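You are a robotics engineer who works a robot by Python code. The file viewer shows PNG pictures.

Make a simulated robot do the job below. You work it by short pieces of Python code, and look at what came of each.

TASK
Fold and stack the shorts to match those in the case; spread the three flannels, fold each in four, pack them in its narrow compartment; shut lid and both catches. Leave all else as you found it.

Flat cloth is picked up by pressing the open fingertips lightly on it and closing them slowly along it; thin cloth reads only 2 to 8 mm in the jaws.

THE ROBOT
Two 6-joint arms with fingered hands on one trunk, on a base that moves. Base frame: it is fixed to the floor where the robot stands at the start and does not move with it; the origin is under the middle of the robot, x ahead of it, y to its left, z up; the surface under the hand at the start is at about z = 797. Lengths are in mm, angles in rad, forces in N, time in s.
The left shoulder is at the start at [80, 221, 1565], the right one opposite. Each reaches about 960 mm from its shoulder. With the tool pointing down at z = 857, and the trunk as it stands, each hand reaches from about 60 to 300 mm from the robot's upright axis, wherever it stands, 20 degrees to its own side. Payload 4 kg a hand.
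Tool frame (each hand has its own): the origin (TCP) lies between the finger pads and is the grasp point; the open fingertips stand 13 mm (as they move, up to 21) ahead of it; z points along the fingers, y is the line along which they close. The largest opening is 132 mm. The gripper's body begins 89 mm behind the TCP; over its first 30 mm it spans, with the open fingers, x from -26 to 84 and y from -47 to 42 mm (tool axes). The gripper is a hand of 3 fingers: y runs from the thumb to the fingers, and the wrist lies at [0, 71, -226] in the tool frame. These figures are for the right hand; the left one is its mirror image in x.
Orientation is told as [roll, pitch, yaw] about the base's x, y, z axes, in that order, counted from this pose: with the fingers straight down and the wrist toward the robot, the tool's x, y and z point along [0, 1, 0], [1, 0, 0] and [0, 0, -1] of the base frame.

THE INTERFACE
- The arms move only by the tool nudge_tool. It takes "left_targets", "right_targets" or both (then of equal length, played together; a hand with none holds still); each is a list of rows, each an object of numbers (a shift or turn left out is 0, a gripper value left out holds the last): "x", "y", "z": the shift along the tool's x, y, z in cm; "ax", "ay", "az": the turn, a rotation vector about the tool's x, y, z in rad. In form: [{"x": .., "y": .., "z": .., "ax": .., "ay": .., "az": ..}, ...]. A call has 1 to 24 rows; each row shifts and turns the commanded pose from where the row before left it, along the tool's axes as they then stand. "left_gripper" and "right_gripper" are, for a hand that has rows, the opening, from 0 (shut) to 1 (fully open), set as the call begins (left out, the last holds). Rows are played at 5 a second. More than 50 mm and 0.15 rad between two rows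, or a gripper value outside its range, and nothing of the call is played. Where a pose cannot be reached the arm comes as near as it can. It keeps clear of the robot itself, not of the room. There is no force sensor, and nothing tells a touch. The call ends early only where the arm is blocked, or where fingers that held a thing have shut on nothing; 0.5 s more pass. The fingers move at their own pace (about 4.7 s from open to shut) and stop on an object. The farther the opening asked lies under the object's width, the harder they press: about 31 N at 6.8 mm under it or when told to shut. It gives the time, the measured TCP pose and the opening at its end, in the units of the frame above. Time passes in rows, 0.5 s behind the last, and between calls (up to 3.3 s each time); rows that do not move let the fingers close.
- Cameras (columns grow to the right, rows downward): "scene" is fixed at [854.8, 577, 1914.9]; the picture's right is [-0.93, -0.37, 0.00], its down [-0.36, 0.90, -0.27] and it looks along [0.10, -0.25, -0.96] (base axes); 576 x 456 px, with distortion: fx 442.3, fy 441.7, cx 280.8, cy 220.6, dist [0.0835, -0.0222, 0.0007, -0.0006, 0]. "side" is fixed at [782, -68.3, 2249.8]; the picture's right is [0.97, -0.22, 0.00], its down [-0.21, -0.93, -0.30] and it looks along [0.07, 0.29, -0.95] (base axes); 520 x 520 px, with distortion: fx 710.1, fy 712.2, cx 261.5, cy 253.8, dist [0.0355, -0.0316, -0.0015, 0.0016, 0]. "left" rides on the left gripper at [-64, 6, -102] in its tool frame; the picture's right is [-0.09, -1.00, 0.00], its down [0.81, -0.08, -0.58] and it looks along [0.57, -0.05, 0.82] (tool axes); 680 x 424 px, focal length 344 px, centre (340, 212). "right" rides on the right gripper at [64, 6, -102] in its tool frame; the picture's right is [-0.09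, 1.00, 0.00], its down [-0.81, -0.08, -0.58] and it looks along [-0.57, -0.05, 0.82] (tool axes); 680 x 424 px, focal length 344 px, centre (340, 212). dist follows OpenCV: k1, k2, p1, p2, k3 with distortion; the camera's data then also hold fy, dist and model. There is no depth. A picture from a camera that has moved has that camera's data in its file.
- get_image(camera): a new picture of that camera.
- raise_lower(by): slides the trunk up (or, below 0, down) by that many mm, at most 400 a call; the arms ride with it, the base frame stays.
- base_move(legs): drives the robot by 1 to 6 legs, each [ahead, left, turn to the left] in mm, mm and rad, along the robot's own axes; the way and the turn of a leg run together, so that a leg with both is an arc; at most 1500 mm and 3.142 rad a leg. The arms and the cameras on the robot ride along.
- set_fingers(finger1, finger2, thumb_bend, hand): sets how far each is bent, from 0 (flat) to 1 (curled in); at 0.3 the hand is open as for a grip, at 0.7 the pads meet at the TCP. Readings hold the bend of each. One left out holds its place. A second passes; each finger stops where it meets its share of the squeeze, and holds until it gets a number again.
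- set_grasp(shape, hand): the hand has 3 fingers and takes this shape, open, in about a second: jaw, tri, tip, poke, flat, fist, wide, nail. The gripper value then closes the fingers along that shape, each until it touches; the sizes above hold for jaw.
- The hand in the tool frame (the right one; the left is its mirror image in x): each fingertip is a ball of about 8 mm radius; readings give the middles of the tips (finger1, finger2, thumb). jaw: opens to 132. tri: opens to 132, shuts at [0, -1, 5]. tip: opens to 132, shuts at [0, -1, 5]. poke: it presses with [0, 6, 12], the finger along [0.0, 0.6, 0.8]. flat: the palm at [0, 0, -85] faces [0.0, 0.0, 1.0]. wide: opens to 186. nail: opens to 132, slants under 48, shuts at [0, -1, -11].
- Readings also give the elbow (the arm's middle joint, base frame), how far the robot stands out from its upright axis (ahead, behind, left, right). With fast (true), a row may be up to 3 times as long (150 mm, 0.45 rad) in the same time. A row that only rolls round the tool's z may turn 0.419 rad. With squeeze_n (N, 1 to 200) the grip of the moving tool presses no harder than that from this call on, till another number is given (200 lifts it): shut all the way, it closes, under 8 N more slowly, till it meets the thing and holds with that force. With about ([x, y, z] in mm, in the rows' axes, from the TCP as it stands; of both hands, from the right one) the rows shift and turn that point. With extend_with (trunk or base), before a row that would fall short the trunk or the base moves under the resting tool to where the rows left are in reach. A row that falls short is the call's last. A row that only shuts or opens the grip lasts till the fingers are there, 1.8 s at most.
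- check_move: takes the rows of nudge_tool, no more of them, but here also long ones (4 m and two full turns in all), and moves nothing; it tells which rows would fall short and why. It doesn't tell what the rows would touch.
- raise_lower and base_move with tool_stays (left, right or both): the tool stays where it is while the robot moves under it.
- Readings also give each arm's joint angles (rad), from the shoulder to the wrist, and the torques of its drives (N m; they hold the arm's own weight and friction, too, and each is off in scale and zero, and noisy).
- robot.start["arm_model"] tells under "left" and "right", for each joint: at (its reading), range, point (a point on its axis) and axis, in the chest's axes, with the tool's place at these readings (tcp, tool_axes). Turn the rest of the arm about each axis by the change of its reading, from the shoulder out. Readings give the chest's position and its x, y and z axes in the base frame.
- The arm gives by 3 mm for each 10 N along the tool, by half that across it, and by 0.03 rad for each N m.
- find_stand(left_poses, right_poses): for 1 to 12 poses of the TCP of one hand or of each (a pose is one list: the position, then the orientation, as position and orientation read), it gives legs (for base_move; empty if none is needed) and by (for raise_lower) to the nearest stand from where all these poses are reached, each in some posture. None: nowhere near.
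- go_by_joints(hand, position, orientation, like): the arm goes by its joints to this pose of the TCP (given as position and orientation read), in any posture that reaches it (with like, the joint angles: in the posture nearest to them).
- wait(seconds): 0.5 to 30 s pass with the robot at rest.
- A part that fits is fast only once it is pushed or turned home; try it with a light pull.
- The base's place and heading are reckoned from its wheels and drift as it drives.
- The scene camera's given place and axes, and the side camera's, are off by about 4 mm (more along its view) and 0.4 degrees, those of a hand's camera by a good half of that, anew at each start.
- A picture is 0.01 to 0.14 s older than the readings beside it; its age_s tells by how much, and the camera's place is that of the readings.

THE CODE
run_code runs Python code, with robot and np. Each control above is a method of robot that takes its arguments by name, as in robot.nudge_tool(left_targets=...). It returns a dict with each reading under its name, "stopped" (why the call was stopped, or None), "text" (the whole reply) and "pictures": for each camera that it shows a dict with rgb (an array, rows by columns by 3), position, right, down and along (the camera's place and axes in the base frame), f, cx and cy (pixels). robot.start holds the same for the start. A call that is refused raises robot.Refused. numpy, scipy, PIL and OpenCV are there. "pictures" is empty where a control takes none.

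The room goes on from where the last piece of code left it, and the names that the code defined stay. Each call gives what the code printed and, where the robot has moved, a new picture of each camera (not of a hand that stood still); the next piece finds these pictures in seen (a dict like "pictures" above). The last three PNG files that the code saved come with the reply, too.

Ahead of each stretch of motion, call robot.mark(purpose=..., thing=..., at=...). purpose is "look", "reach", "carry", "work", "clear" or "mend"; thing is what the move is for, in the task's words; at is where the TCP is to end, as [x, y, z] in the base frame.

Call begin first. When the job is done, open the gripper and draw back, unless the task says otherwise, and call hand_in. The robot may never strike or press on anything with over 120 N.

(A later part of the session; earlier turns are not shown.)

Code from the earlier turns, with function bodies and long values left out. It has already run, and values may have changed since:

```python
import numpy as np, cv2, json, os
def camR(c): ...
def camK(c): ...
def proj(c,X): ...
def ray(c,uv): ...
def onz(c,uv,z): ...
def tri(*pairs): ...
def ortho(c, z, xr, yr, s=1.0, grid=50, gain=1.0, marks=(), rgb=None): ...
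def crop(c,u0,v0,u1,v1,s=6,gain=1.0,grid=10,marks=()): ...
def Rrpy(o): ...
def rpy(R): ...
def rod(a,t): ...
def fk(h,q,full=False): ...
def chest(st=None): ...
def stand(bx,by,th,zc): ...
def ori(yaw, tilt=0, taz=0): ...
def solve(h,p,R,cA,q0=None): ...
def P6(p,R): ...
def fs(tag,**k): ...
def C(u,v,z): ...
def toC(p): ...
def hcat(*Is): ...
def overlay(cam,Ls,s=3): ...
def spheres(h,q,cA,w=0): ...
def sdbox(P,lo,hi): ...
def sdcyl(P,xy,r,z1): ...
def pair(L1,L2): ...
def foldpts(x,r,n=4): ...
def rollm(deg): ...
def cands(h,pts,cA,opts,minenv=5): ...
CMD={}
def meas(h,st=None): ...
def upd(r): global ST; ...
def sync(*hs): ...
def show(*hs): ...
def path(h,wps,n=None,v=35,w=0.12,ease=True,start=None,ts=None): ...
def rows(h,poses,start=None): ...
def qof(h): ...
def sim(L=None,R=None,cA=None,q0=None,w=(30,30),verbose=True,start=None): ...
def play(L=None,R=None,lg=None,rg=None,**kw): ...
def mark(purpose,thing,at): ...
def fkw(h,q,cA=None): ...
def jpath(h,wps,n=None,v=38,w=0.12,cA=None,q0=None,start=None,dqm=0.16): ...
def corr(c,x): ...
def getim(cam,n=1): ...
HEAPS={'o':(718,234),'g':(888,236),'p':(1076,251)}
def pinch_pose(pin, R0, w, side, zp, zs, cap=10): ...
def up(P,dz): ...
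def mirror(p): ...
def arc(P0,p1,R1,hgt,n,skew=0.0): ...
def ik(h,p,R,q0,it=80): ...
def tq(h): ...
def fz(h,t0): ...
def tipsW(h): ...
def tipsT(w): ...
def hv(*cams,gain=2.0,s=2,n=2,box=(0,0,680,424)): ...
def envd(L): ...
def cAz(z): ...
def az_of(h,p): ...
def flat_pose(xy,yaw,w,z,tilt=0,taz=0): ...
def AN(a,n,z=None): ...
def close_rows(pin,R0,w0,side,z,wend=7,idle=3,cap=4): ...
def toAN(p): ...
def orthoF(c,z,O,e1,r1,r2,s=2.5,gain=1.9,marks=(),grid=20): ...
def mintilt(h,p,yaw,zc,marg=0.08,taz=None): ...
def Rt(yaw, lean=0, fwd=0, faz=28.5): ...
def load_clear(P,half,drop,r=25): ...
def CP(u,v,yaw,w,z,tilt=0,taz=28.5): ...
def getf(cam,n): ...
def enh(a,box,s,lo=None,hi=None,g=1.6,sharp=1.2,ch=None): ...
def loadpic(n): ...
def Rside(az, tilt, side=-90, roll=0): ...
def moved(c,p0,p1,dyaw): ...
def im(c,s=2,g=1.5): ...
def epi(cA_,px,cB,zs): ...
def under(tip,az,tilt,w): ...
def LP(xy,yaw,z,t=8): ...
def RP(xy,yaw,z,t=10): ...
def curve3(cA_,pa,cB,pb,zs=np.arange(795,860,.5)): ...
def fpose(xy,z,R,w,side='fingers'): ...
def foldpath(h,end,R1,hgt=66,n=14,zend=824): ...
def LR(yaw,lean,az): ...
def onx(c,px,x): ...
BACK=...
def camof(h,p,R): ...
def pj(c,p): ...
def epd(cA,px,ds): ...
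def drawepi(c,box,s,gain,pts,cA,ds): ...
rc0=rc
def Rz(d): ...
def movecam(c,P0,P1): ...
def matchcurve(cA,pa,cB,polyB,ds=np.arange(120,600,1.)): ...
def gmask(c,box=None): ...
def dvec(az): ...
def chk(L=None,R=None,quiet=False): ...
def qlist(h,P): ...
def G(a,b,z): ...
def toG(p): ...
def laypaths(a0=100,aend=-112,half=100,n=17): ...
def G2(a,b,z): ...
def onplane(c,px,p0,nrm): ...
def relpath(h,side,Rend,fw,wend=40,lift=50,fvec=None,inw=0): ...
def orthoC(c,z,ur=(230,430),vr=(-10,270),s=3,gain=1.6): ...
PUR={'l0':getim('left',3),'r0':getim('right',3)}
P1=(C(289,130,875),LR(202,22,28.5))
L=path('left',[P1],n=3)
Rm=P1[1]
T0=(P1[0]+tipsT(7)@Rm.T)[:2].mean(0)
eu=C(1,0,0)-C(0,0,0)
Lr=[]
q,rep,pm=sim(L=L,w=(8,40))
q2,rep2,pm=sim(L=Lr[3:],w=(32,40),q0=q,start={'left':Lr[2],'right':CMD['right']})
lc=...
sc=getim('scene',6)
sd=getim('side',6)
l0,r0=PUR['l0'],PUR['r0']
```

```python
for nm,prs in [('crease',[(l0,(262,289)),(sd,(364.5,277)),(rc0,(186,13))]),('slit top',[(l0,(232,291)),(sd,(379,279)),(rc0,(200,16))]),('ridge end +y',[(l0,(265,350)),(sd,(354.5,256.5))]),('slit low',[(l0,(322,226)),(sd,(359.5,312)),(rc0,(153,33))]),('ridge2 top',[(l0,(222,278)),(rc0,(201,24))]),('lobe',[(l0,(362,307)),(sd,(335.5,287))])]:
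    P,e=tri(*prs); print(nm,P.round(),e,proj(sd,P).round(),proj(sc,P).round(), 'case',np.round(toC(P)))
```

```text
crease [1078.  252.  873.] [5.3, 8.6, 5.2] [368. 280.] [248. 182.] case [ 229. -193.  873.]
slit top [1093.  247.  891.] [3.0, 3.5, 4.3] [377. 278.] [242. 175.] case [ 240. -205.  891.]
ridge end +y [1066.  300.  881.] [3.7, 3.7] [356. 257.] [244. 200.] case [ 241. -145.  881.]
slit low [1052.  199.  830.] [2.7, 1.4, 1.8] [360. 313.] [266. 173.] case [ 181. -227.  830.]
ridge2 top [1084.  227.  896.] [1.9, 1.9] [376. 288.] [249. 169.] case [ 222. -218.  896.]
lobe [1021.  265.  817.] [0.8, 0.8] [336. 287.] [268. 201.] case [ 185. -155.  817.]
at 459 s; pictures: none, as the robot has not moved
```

```python
HEAPS.pop('p',None)
BK=[(np.array(p,float),Rm) for p,Rm in BACK]
for p,Rm in BK: print(p.round(), np.degrees(np.arctan2(Rm[1,1],Rm[0,1])).round(), Rm[:,2].round(2))
Rg=LR(174,24,12); Pg=np.array([1084,256,872.]); pre=Pg-Rg[:,2]*62
L=path('left',BK+[(np.array([850,160,958.]),LR(160,18,5)),(np.array([975,205,960.]),LR(168,22,10)),(pre,Rg)],n=24)
q,rep,pm=sim(L=L,w=(52,40)); print(chk(L))
L2=path('left',[(Pg,Rg)],n=4,start=L[-1]); q,rep,pm=sim(L=L2,w=(52,40),q0=q,start={'left':L[-1],'right':CMD['right']})
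```

```text
[811. 475. 995.] -164.0 [ 0.15  0.09 -0.98]
[719. 413. 990.] -167.0 [ 0.12  0.07 -0.99]
[692. 342. 982.] -173.0 [ 0.15  0.08 -0.98]
[707. 271. 975.] 178.0 [ 0.2   0.07 -0.98]
[746. 206. 965.] 167.0 [ 0.17  0.03 -0.98]
left n 24 {'err': 0.0, 'marg': 0.12, 'env': (26, 'lid', 19), 'dq': 0.147, 'step': 39.354, 'rot': 0.095, 'sing': 0.833} q [ 0.67  0.6   1.31  0.24 -0.83  2.74]
arm gap (220, 15)
True
left n 4 {'err': 0.0, 'marg': 0.276, 'env': (36, 'lid', 0), 'dq': 0.075, 'step': 15.5, 'rot': 0.0, 'sing': 0.632} q [ 0.67  0.66  1.04  0.3  -0.63  2.66]
arm gap (237, 2)
at 459 s; pictures: scene, side
```

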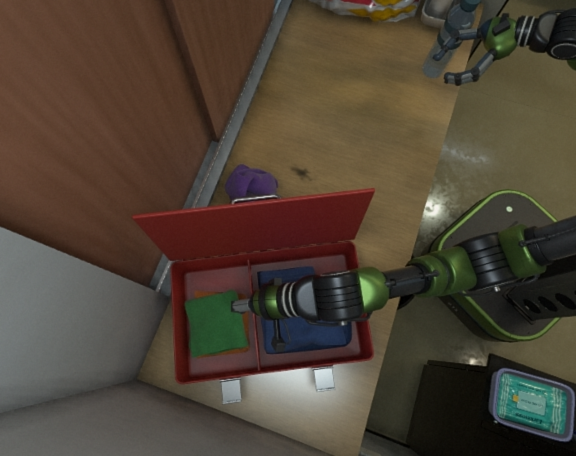

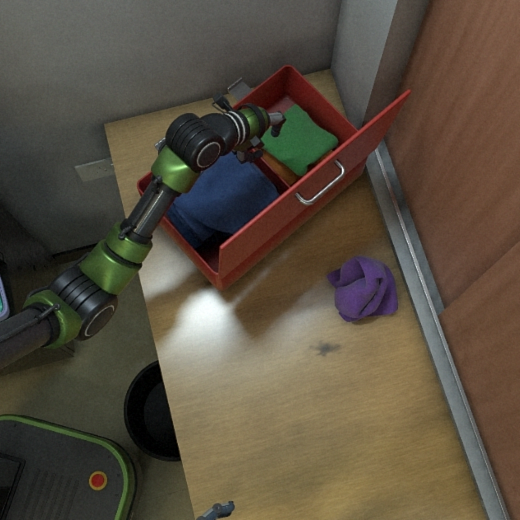

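```python
L=path('left',BK+[(np.array([850,148,958.]),LR(160,18,8)),(np.array([975,190,958.]),LR(168,22,14)),(pre,Rg)],n=24)
q,rep,pm=sim(L=L,w=(52,40))
if chk(L) and rep['left']['env'][0]>22:
    mark('reach','purple flannel',Pg); play(L=L,lg=52); show('left')
    lc=getim('left',3); T=Pg+tipsT(52)@Rg.T
    crop(lc,140,0,560,300,3,gain=2,grid=20,marks=list(T)+[np.array([1078,252,873.]),np.array([1093,247,891.]),np.array([1066,300,881.])]).save('a.png')
```

```text
left n 24 {'err': 0.0, 'marg': 0.118, 'env': (35, 'lid', 23), 'dq': 0.142, 'step': 40.027, 'rot': 0.096, 'sing': 0.833} q [ 0.67  0.6   1.31  0.24 -0.83  2.74]
arm gap (208, 15)
left [1059.1  251.7  927.3] err [-0.2  0.9 -1.3] [-0.002  0.003  0.001] w 51.8 tips [[-12.4, 34.2, 5.8], [11.9, 33.9, 5.4], [-0.2, -34.9, 3.7]] q [0.675, 0.597, 0.0, 1.316, 0.244, -0.834, 2.744] tq [-0.4, 19.56, -0.88, 8.95, 0.35, 1.03, -0.07]
t 464.5 stopped None chest [164.9, -24.3, 1318.6] base [159.3, -23.3, -0.486]
at 465 s; pictures: scene, left, side, a.png
```

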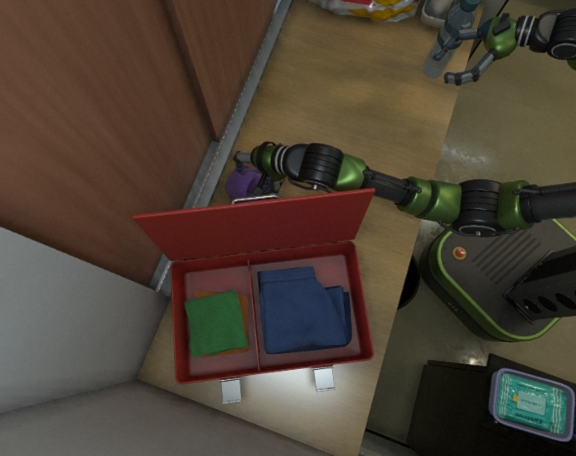

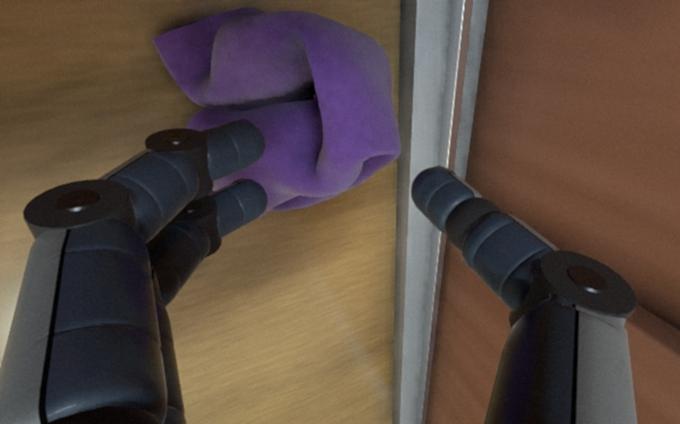

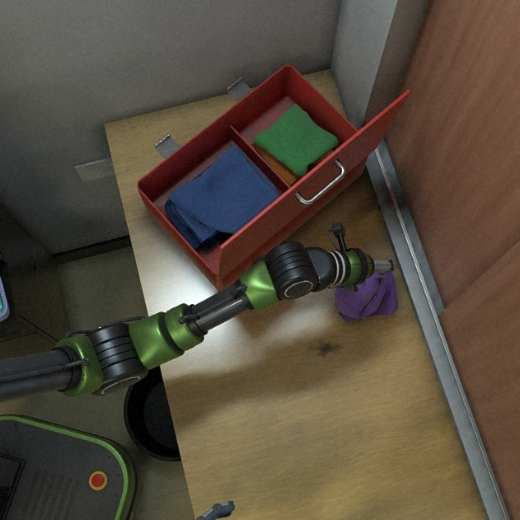

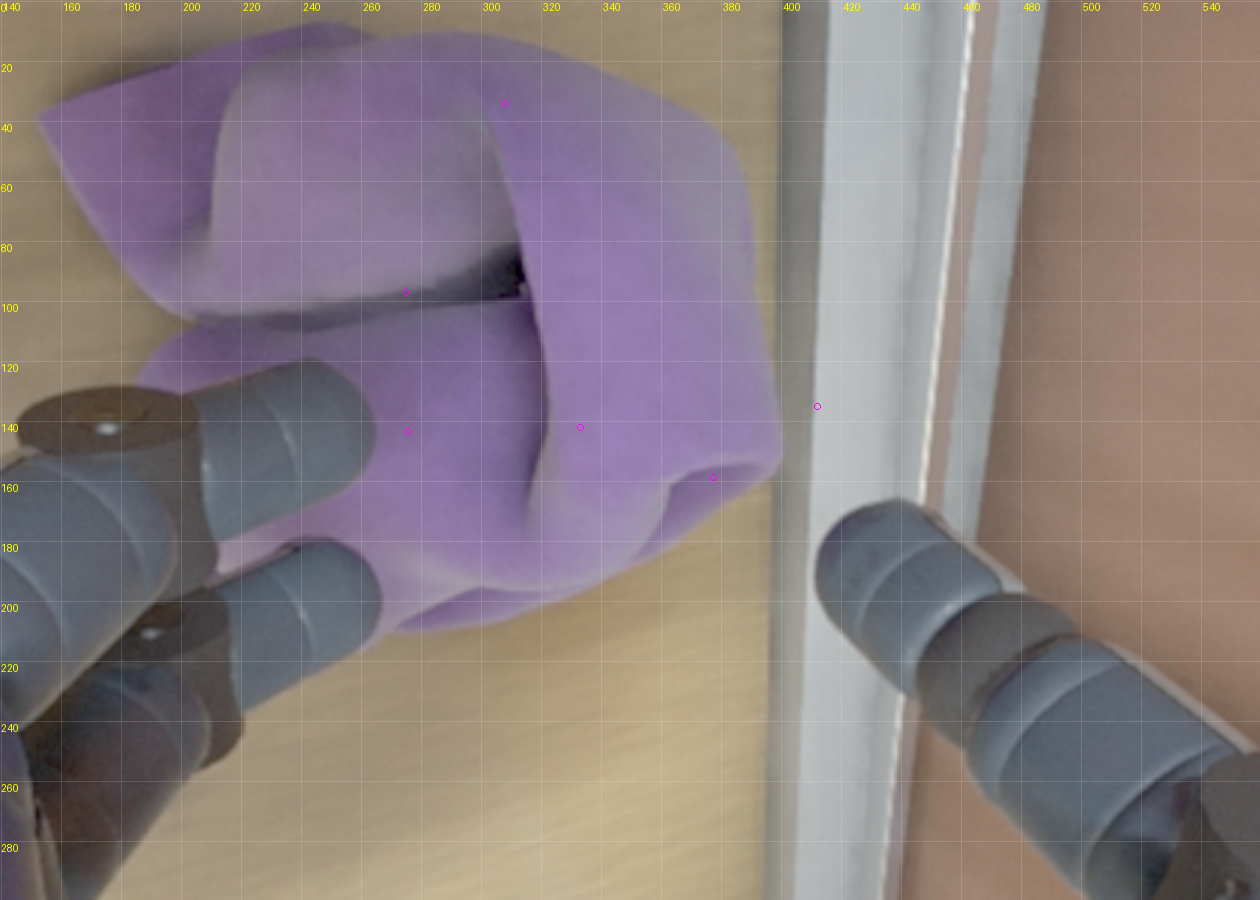

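```python
print('K1',tri((lc,(152,38)),(sd,(326,275)),(l0,(389,334))))
Pg=np.array([1090,259,873.])
L=path('left',[(pre+[14,4,-18],Rg),(Pg,Rg)],n=6)
q,rep,pm=sim(L=L,w=(52,40))
if chk(L):
    play(L=L); mark('work','purple flannel',Pg); play(L=[(Pg,Rg)]*8,lg=0); show('left')
    hv('left',s=2,gain=1.8).save('a.png')
```

```text
K1 (array([1008.1,  298.4,  798.8]), [1.6, 2.3, 0.9])
left n 6 {'err': 0.0, 'marg': 0.268, 'env': (35, 'lid', 0), 'dq': 0.072, 'step': 15.17, 'rot': 0.0, 'sing': 0.619} q [ 0.68  0.68  1.01  0.32 -0.62  2.64]
arm gap (237, 2)
left [1089.2  260.   871. ] err [-0.8  1.  -2. ] [-0.     0.004  0.001] w 1.4 tips [[-11.8, 5.1, 5.1], [11.7, 8.0, 5.0], [-0.6, -12.2, 4.3]] q [0.679, 0.677, 0.0, 1.012, 0.318, -0.62, 2.646] tq [-0.11, 21.55, -1.21, 9.46, 0.41, 1.04, -0.06]
t 470.5 stopped None chest [165.0, -24.3, 1318.6] base [159.4, -23.3, -0.486]
at 471 s; pictures: scene, left, side, a.png
```

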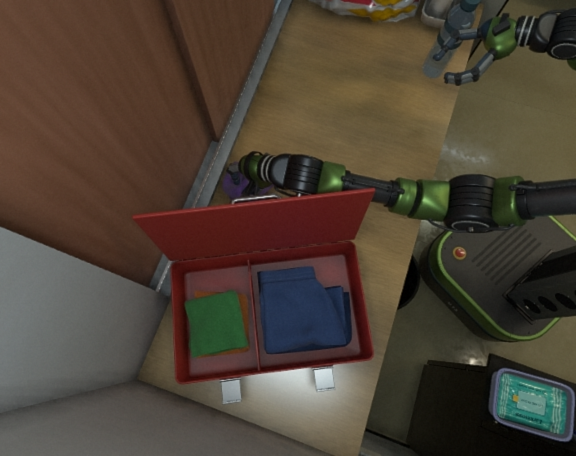

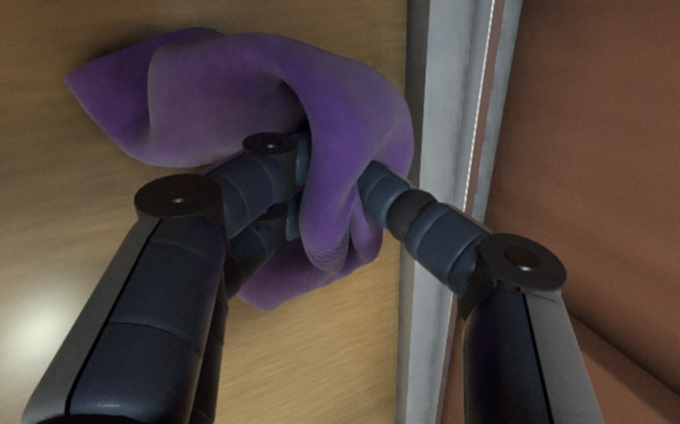

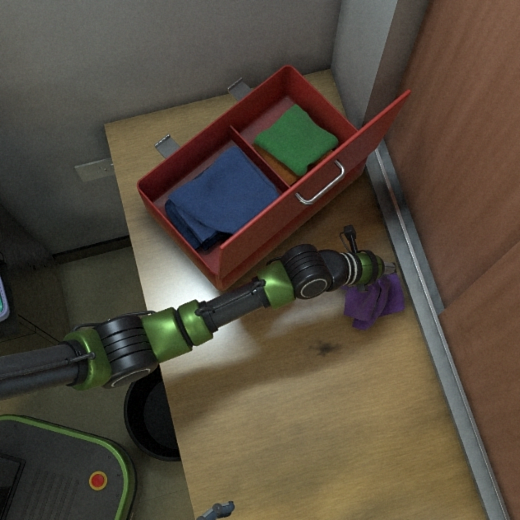

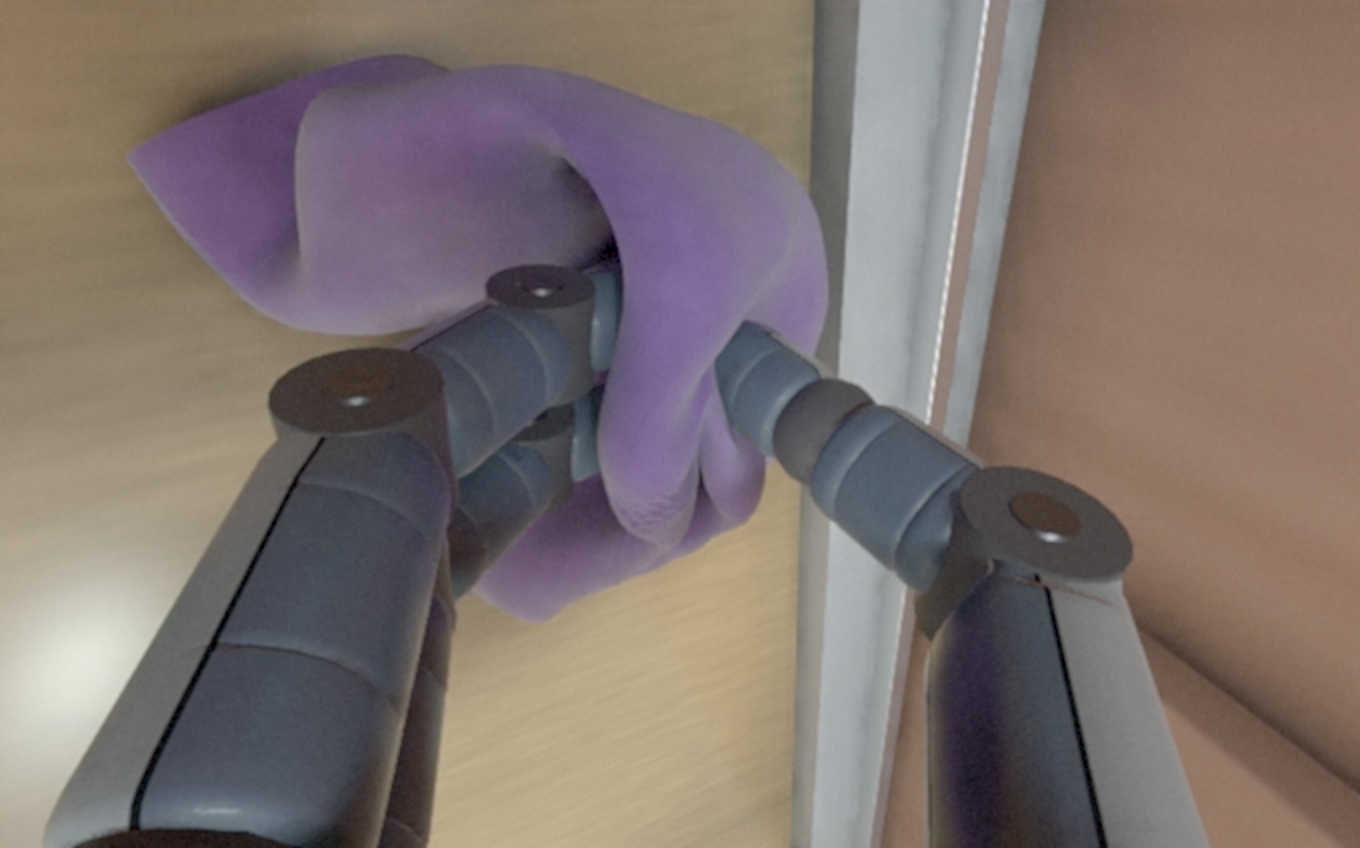

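```python
L=path('left',[(np.array([1066,235,935.]),LR(171,26,12)),(np.array([975,140,1050.]),LR(157,29,14)),(np.array([865,45,1130.]),ori(140,32,14))],n=15)
q,rep,pm=sim(L=L,w=(5,40)); print(load_clear(L,70,160,r=50))
if chk(L) and rep['left']['env'][0]>22:
    mark('carry','purple flannel',L[-1][0]); play(L=L); show('left')
```

```text
left n 15 {'err': 0.0, 'marg': 0.291, 'env': (39, 'lid', 0), 'dq': 0.128, 'step': 31.822, 'rot': 0.056, 'sing': 0.657} q [ 0.3   0.47  2.27  0.17 -1.64  2.57]
arm gap (160, 14)
(-65, 'table', 0)
left [ 865.3   46.1 1129.1] err [ 0.3  1.1 -0.9] [-0.007  0.005  0.002] w 2.2 tips [[-11.8, 5.1, 5.1], [12.3, 6.3, 4.0], [0.0, -10.4, 2.8]] q [0.304, 0.464, 0.0, 2.278, 0.175, -1.644, 2.573] tq [-0.38, 16.21, -0.82, 6.58, 0.37, 1.05, -0.13]
t 474.0 stopped None chest [164.4, -25.1, 1318.6] base [159.4, -23.3, -0.486]
at 474 s; pictures: scene, left, side
```

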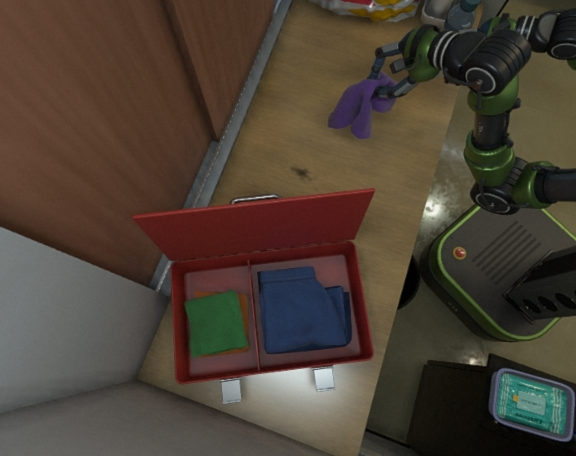

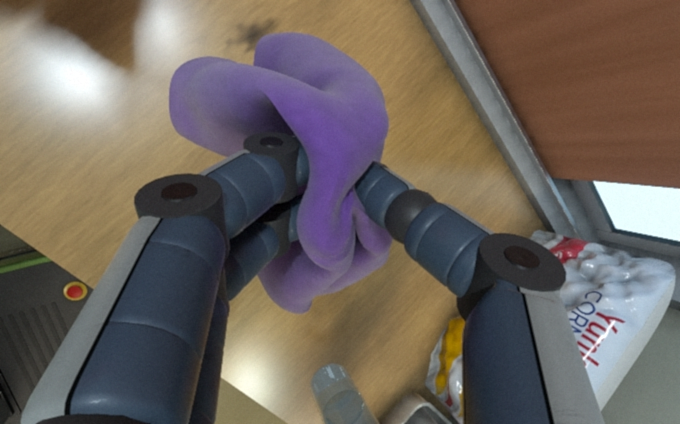

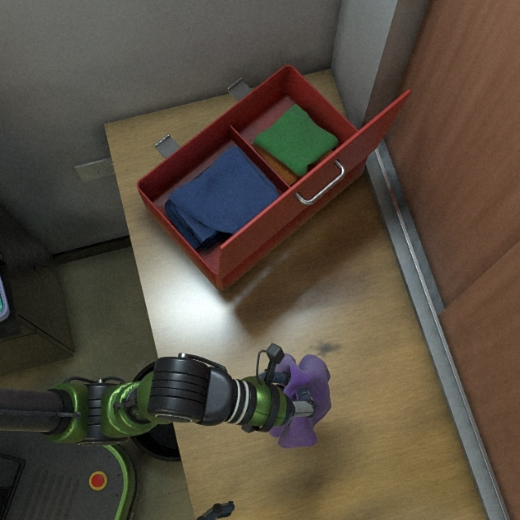

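```python
rc=getim('right',3); sc=getim('scene',3); sd=getim('side',3); lc=getim('left',2)
crop(rc,220,0,580,300,4,gain=2.4,grid=20).save('a.png')
hcat(crop(sc,310,60,430,190,7,gain=1.8,grid=10),crop(sd,250,320,370,450,7,gain=1.6,grid=10)).save('b.png')
crop(lc,140,0,540,330,3,gain=1.6,grid=20).save('c.png')
```

```text
at 475 s; pictures: a.png, b.png, c.png
```

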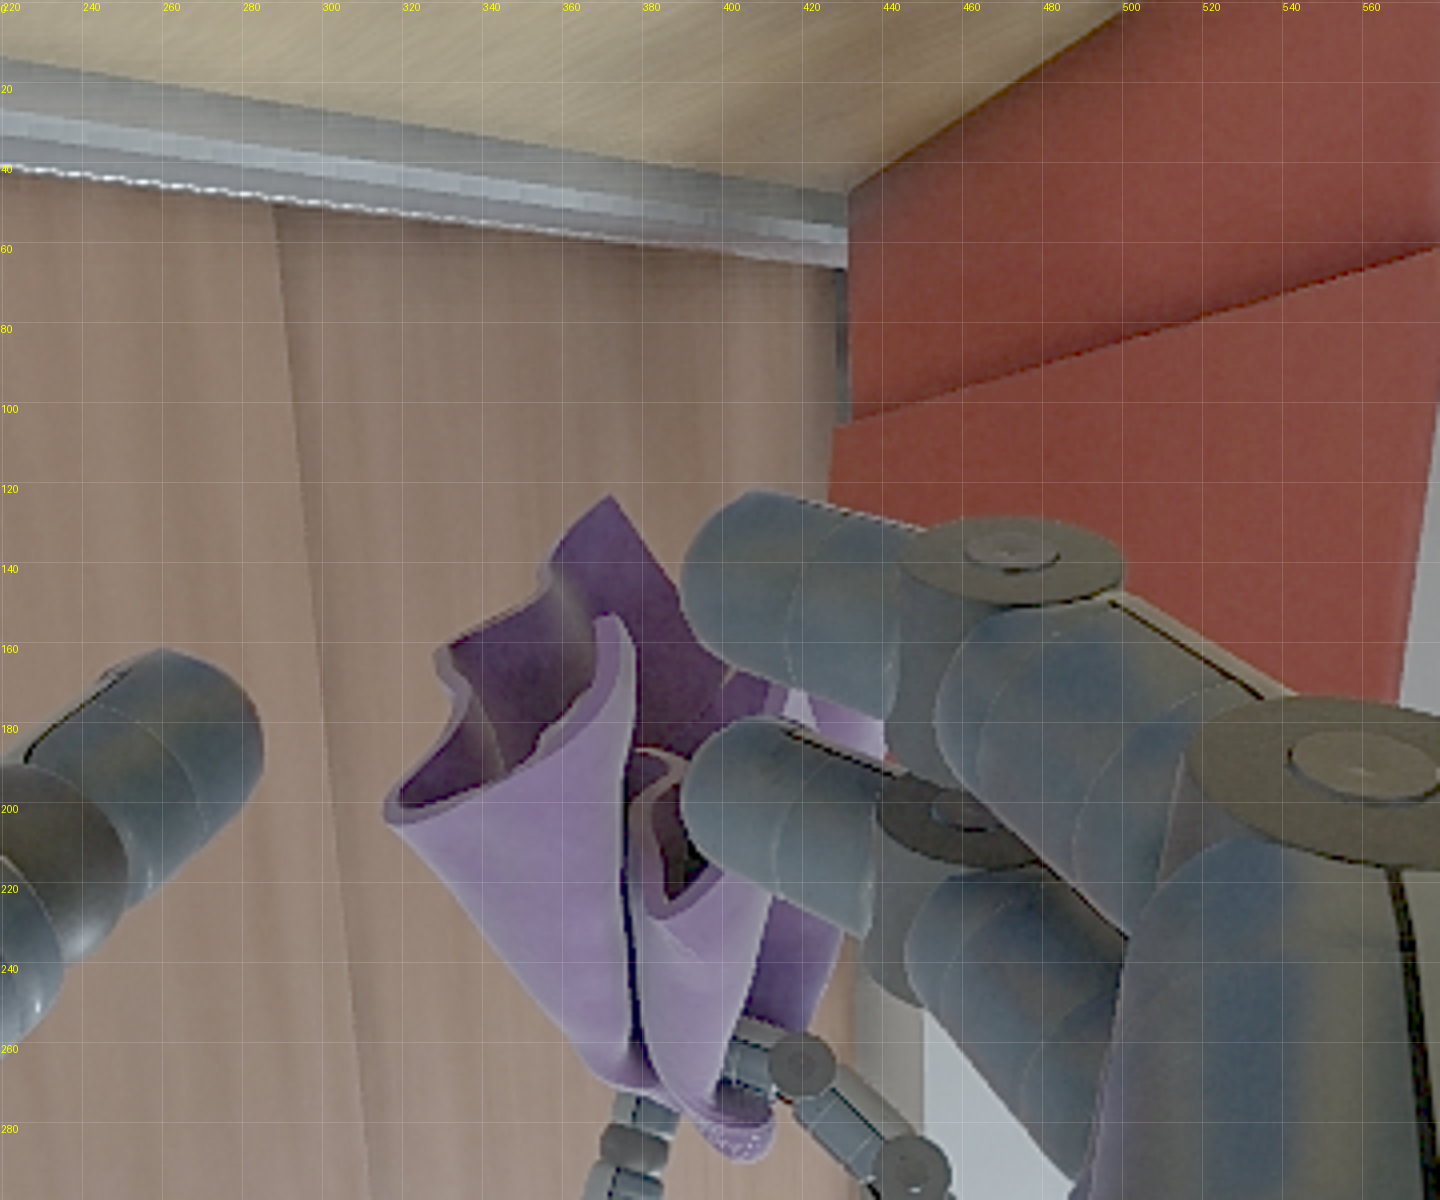

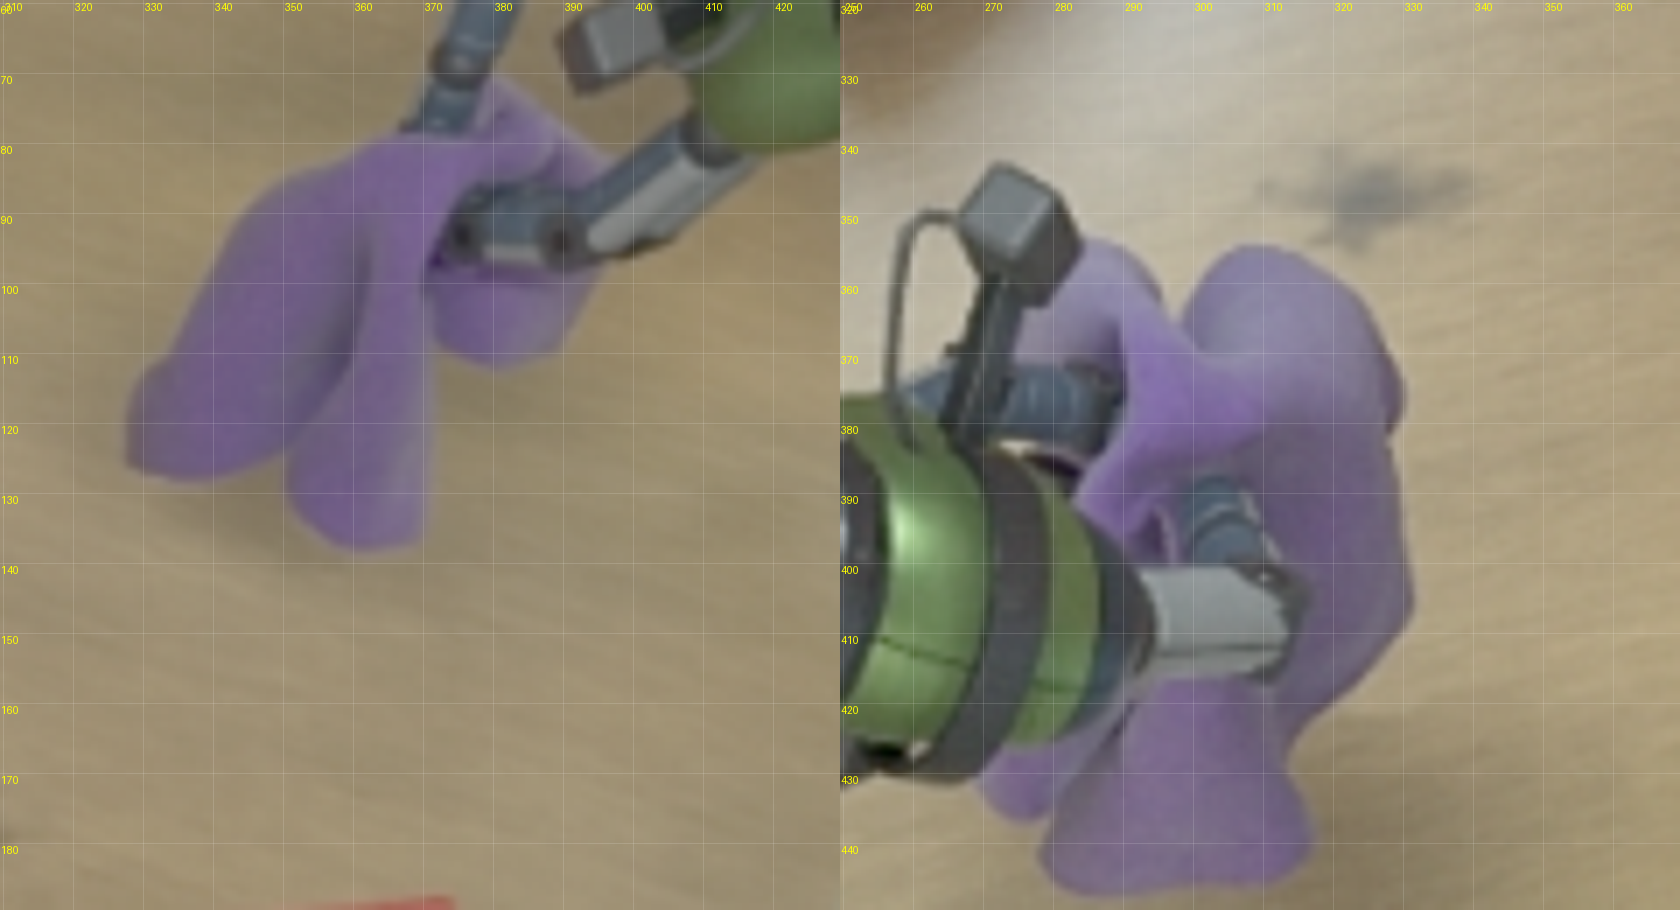

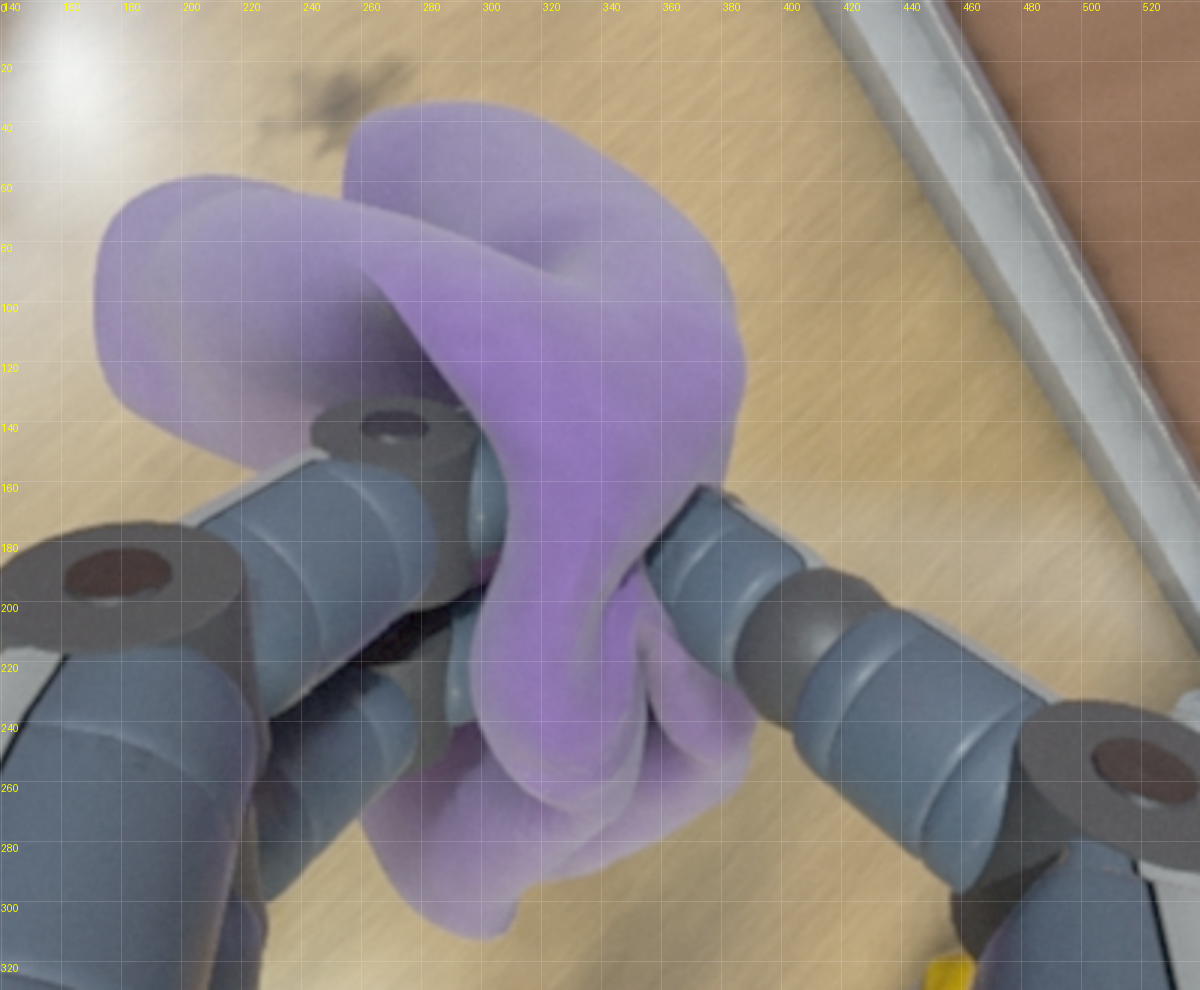

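```python
rcP=rc; PL0=(CMD['left'][0]+[0.3,0.3,-0.8],CMD['left'][1].copy())
polySd=[(269,430),(273,436),(279,436),(281,433),(278,441),(281,446),(290,447),(300,446),(311,446),(316,441),(316,434),(313,427),(316,421),(323,417),(331,407),(330,396),(328,382),(330,376),(326,366),(318,357),(308,354),(301,359)]
for pa in [(316,202),(330,199),(345,193),(360,180),(368,168),(373,153),(335,173),(329,163),(345,154),(355,143),(372,123),(385,228),(400,170),(440,182)]:
    P=np.array(epd(rc,pa,[260,300,340,380,420])); print(pa,'|',' '.join(f'{p.round().astype(int).tolist()}>{proj(sd,p).round().astype(int).tolist()}' for p in P[[0,1,2,3]]))
pts={'tip':(316,202),'E':(373,153),'F':(372,123),'G':(329,163),'H':(385,228)}
ds=np.arange(240,440,20)
hcat(drawepi(sc,(310,60,430,190),7,1.8,pts,rc,ds),drawepi(sd,(250,320,370,460),7,1.6,pts,rc,ds)).save('a.png')
crop(rc,300,110,450,250,9,gain=3,grid=10).save('b.png')
```

```text
(316, 202) | [854, -53, 1043]>[301, 459] [886, -31, 1049]>[317, 440] [918, -8, 1055]>[333, 421] [951, 15, 1061]>[349, 403]
(330, 199) | [847, -45, 1042]>[296, 454] [879, -21, 1047]>[311, 435] [910, 3, 1053]>[326, 415] [942, 27, 1059]>[341, 396]
(345, 193) | [841, -35, 1038]>[290, 450] [871, -10, 1043]>[305, 430] [901, 16, 1049]>[319, 410] [932, 41, 1054]>[333, 390]
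(360, 180) | [833, -25, 1029]>[285, 445] [863, 1, 1033]>[298, 424] [892, 28, 1037]>[311, 404] [921, 55, 1041]>[324, 384]
(368, 168) | [829, -20, 1021]>[281, 443] [858, 7, 1023]>[294, 422] [887, 35, 1026]>[307, 401] [916, 63, 1029]>[319, 381]
(373, 153) | [827, -17, 1010]>[279, 441] [855, 11, 1011]>[291, 420] [883, 40, 1012]>[304, 400] [912, 68, 1013]>[315, 380]
(335, 173) | [846, -39, 1022]>[294, 452] [877, -14, 1025]>[308, 432] [908, 11, 1028]>[323, 413] [939, 35, 1031]>[337, 394]
(329, 163) | [848, -42, 1015]>[295, 453] [880, -17, 1016]>[310, 434] [912, 7, 1018]>[325, 415] [943, 31, 1020]>[339, 396]
(345, 154) | [841, -32, 1009]>[289, 448] [871, -6, 1010]>[303, 429] [902, 20, 1011]>[317, 409] [932, 46, 1012]>[330, 390]
(355, 143) | [836, -26, 1002]>[285, 446] [865, 1, 1001]>[299, 426] [895, 28, 1001]>[311, 406] [925, 54, 1001]>[324, 387]
(372, 123) | [826, -17, 988]>[278, 442] [854, 12, 986]>[290, 422] [882, 40, 984]>[302, 402] [911, 68, 981]>[314, 382]
(385, 228) | [817, -18, 1066]>[274, 442] [844, 10, 1075]>[287, 420] [871, 38, 1085]>[299, 398] [898, 66, 1094]>[311, 376]
(400, 170) | [812, -4, 1024]>[269, 435] [838, 26, 1027]>[280, 413] [864, 56, 1030]>[291, 392] [891, 86, 1033]>[302, 371]
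(440, 182) | [789, 12, 1034]>[253, 428] [812, 45, 1039]>[262, 405] [834, 78, 1043]>[271, 382] [857, 110, 1048]>[279, 360]
at 475 s; pictures: a.png, b.png
```

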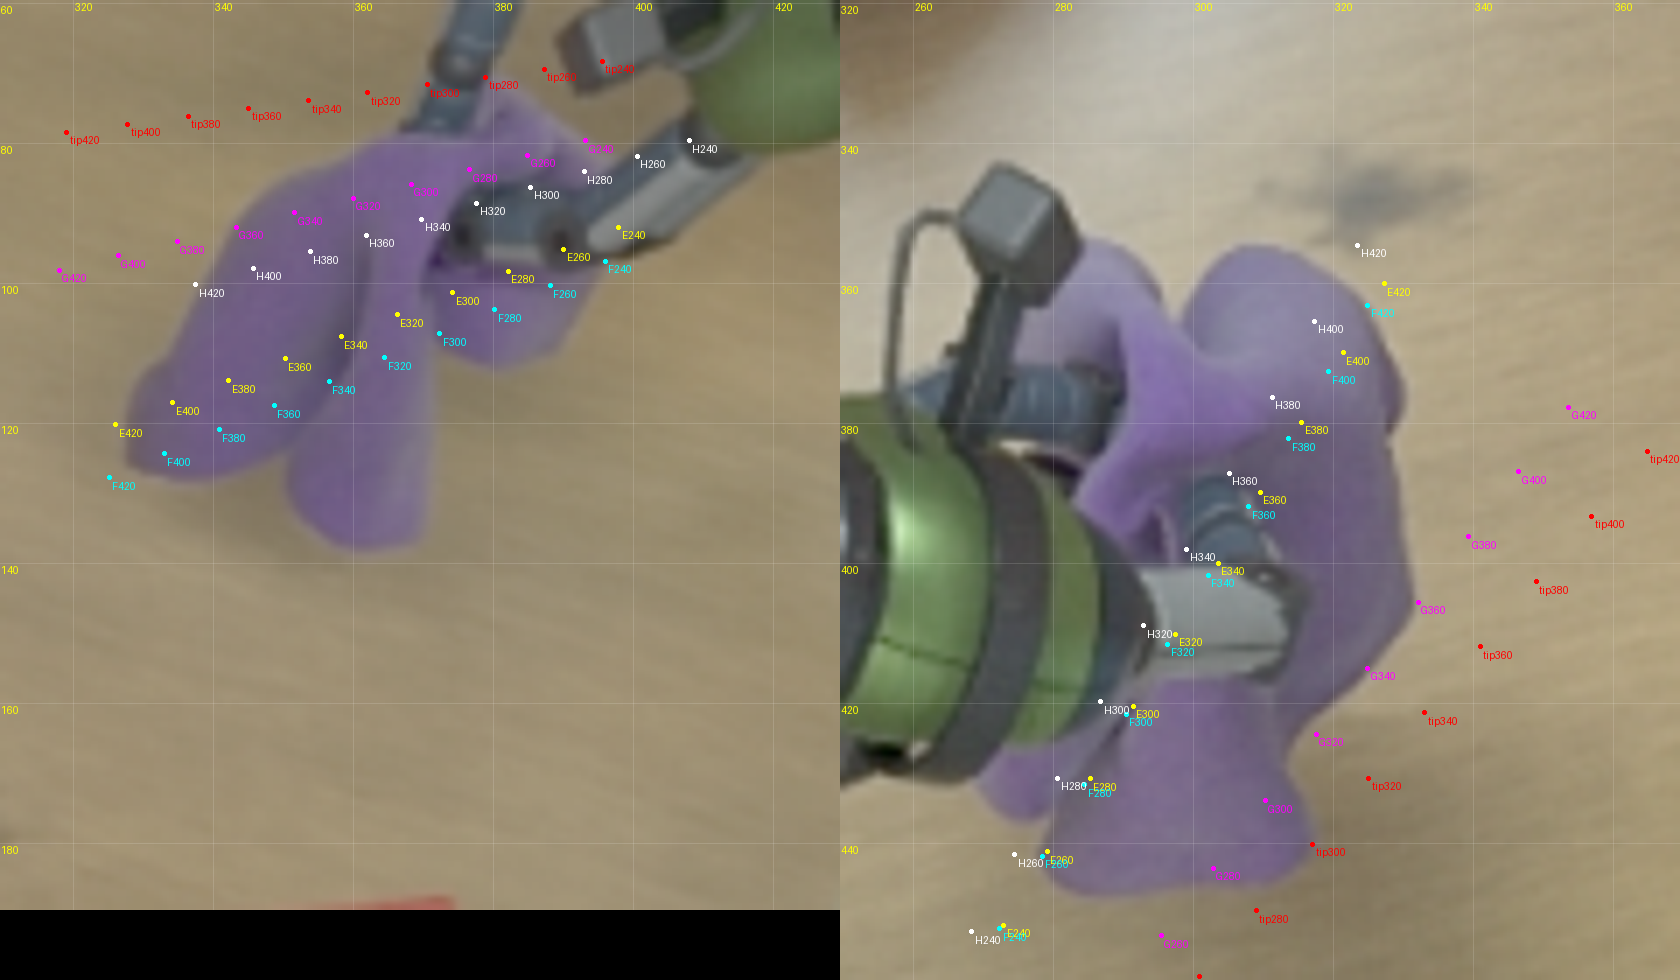

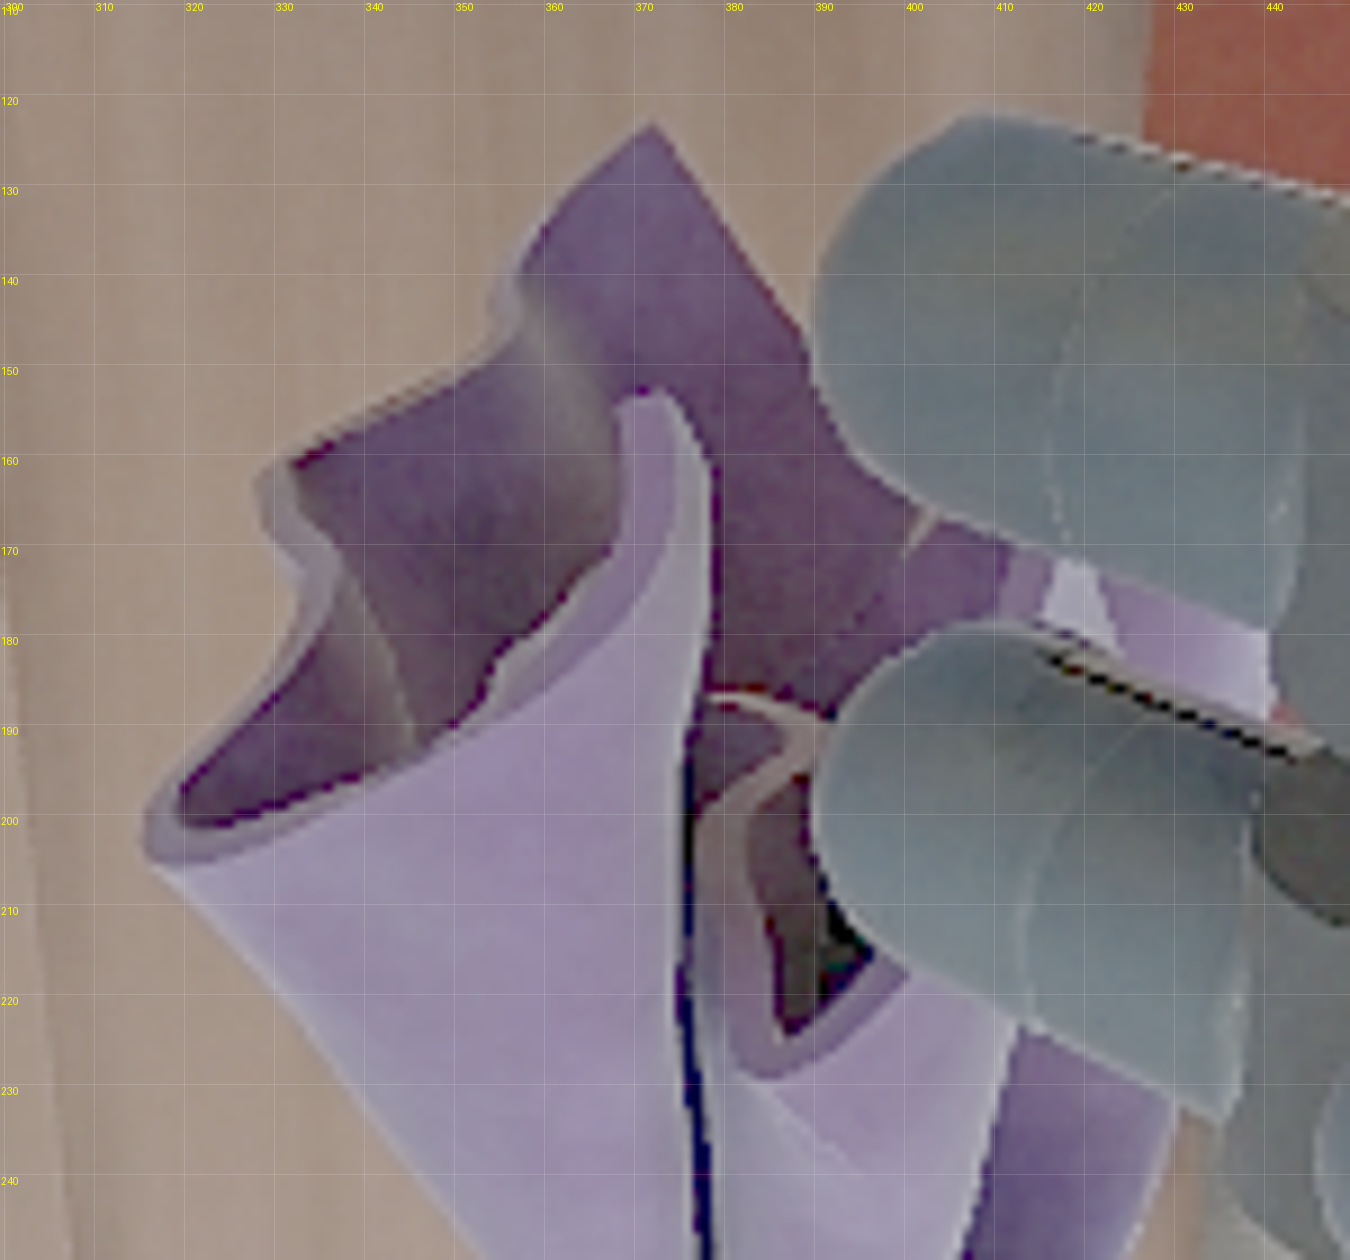

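```python
g=np.array([872,0,1128.]); dy=24
L=path('left',[(g,Rz(dy)@PL0[1])],n=7)
q,rep,pm=sim(L=L,w=(5,40))
if chk(L) and pm[0]>25:
    mark('look','purple flannel corners',g); play(L=L); show('left')
```

```text
left n 7 {'err': 0.0, 'marg': 0.135, 'env': (158, 'table', 0), 'dq': 0.119, 'step': 8.683, 'rot': 0.08, 'sing': 1.593} q [ 0.04  0.54  2.11 -0.44 -1.59  2.87]
arm gap (88, 6)
left [8.7280e+02 6.0000e-01 1.1275e+03] err [ 0.8  0.6 -0.5] [ 0.     0.001 -0.   ] w 2.5 tips [[-11.3, 3.3, 5.0], [11.9, 7.2, 5.4], [0.0, -10.4, 2.8]] q [0.038, 0.534, 0.0, 2.115, -0.435, -1.592, 2.866] tq [0.09, 16.96, -0.83, 6.31, -0.09, 1.01, -0.06]
t 476.9 stopped None chest [164.3, -25.6, 1318.6] base [159.3, -23.3, -0.486]
at 477 s; pictures: scene, left, side
```

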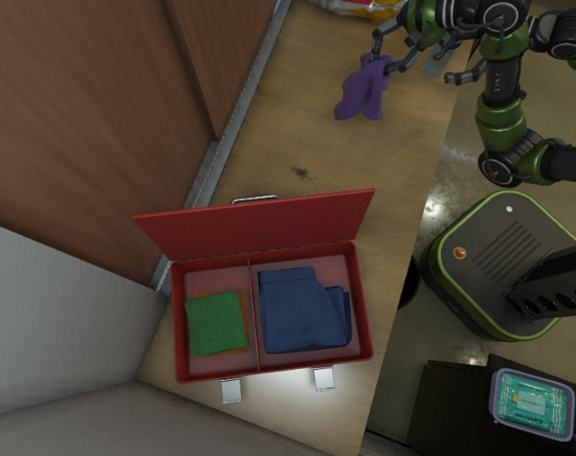

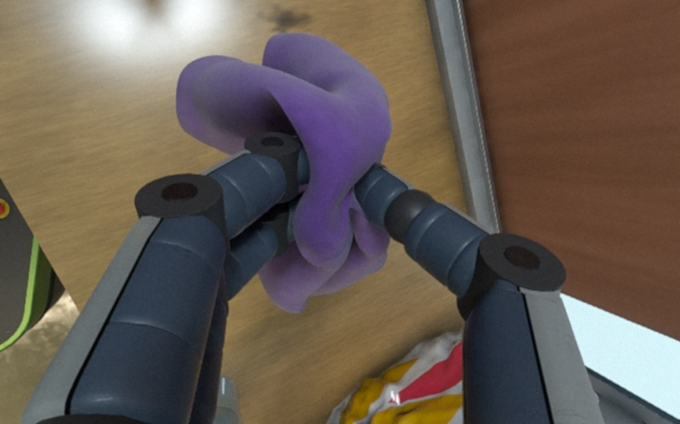

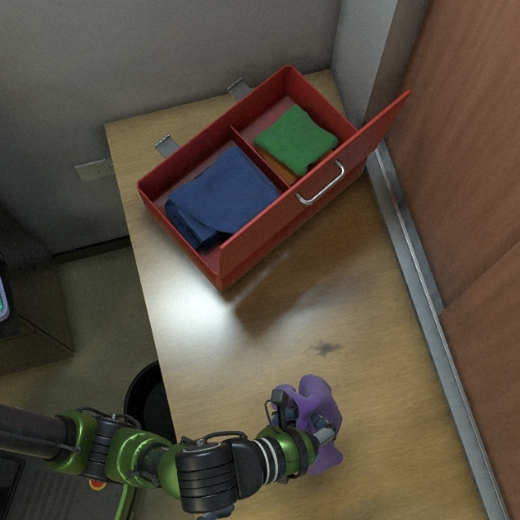

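```python
rc=getim('right',4); sc=getim('scene',3); sd=getim('side',3); lc=getim('left',2)
crop(rc,250,90,450,300,6,gain=2.8,grid=10).save('a.png')
hcat(crop(sc,315,40,435,170,7,gain=1.8,grid=10),crop(sd,245,350,365,480,7,gain=1.6,grid=10)).save('b.png')
```

```text
at 477 s; pictures: a.png, b.png
```

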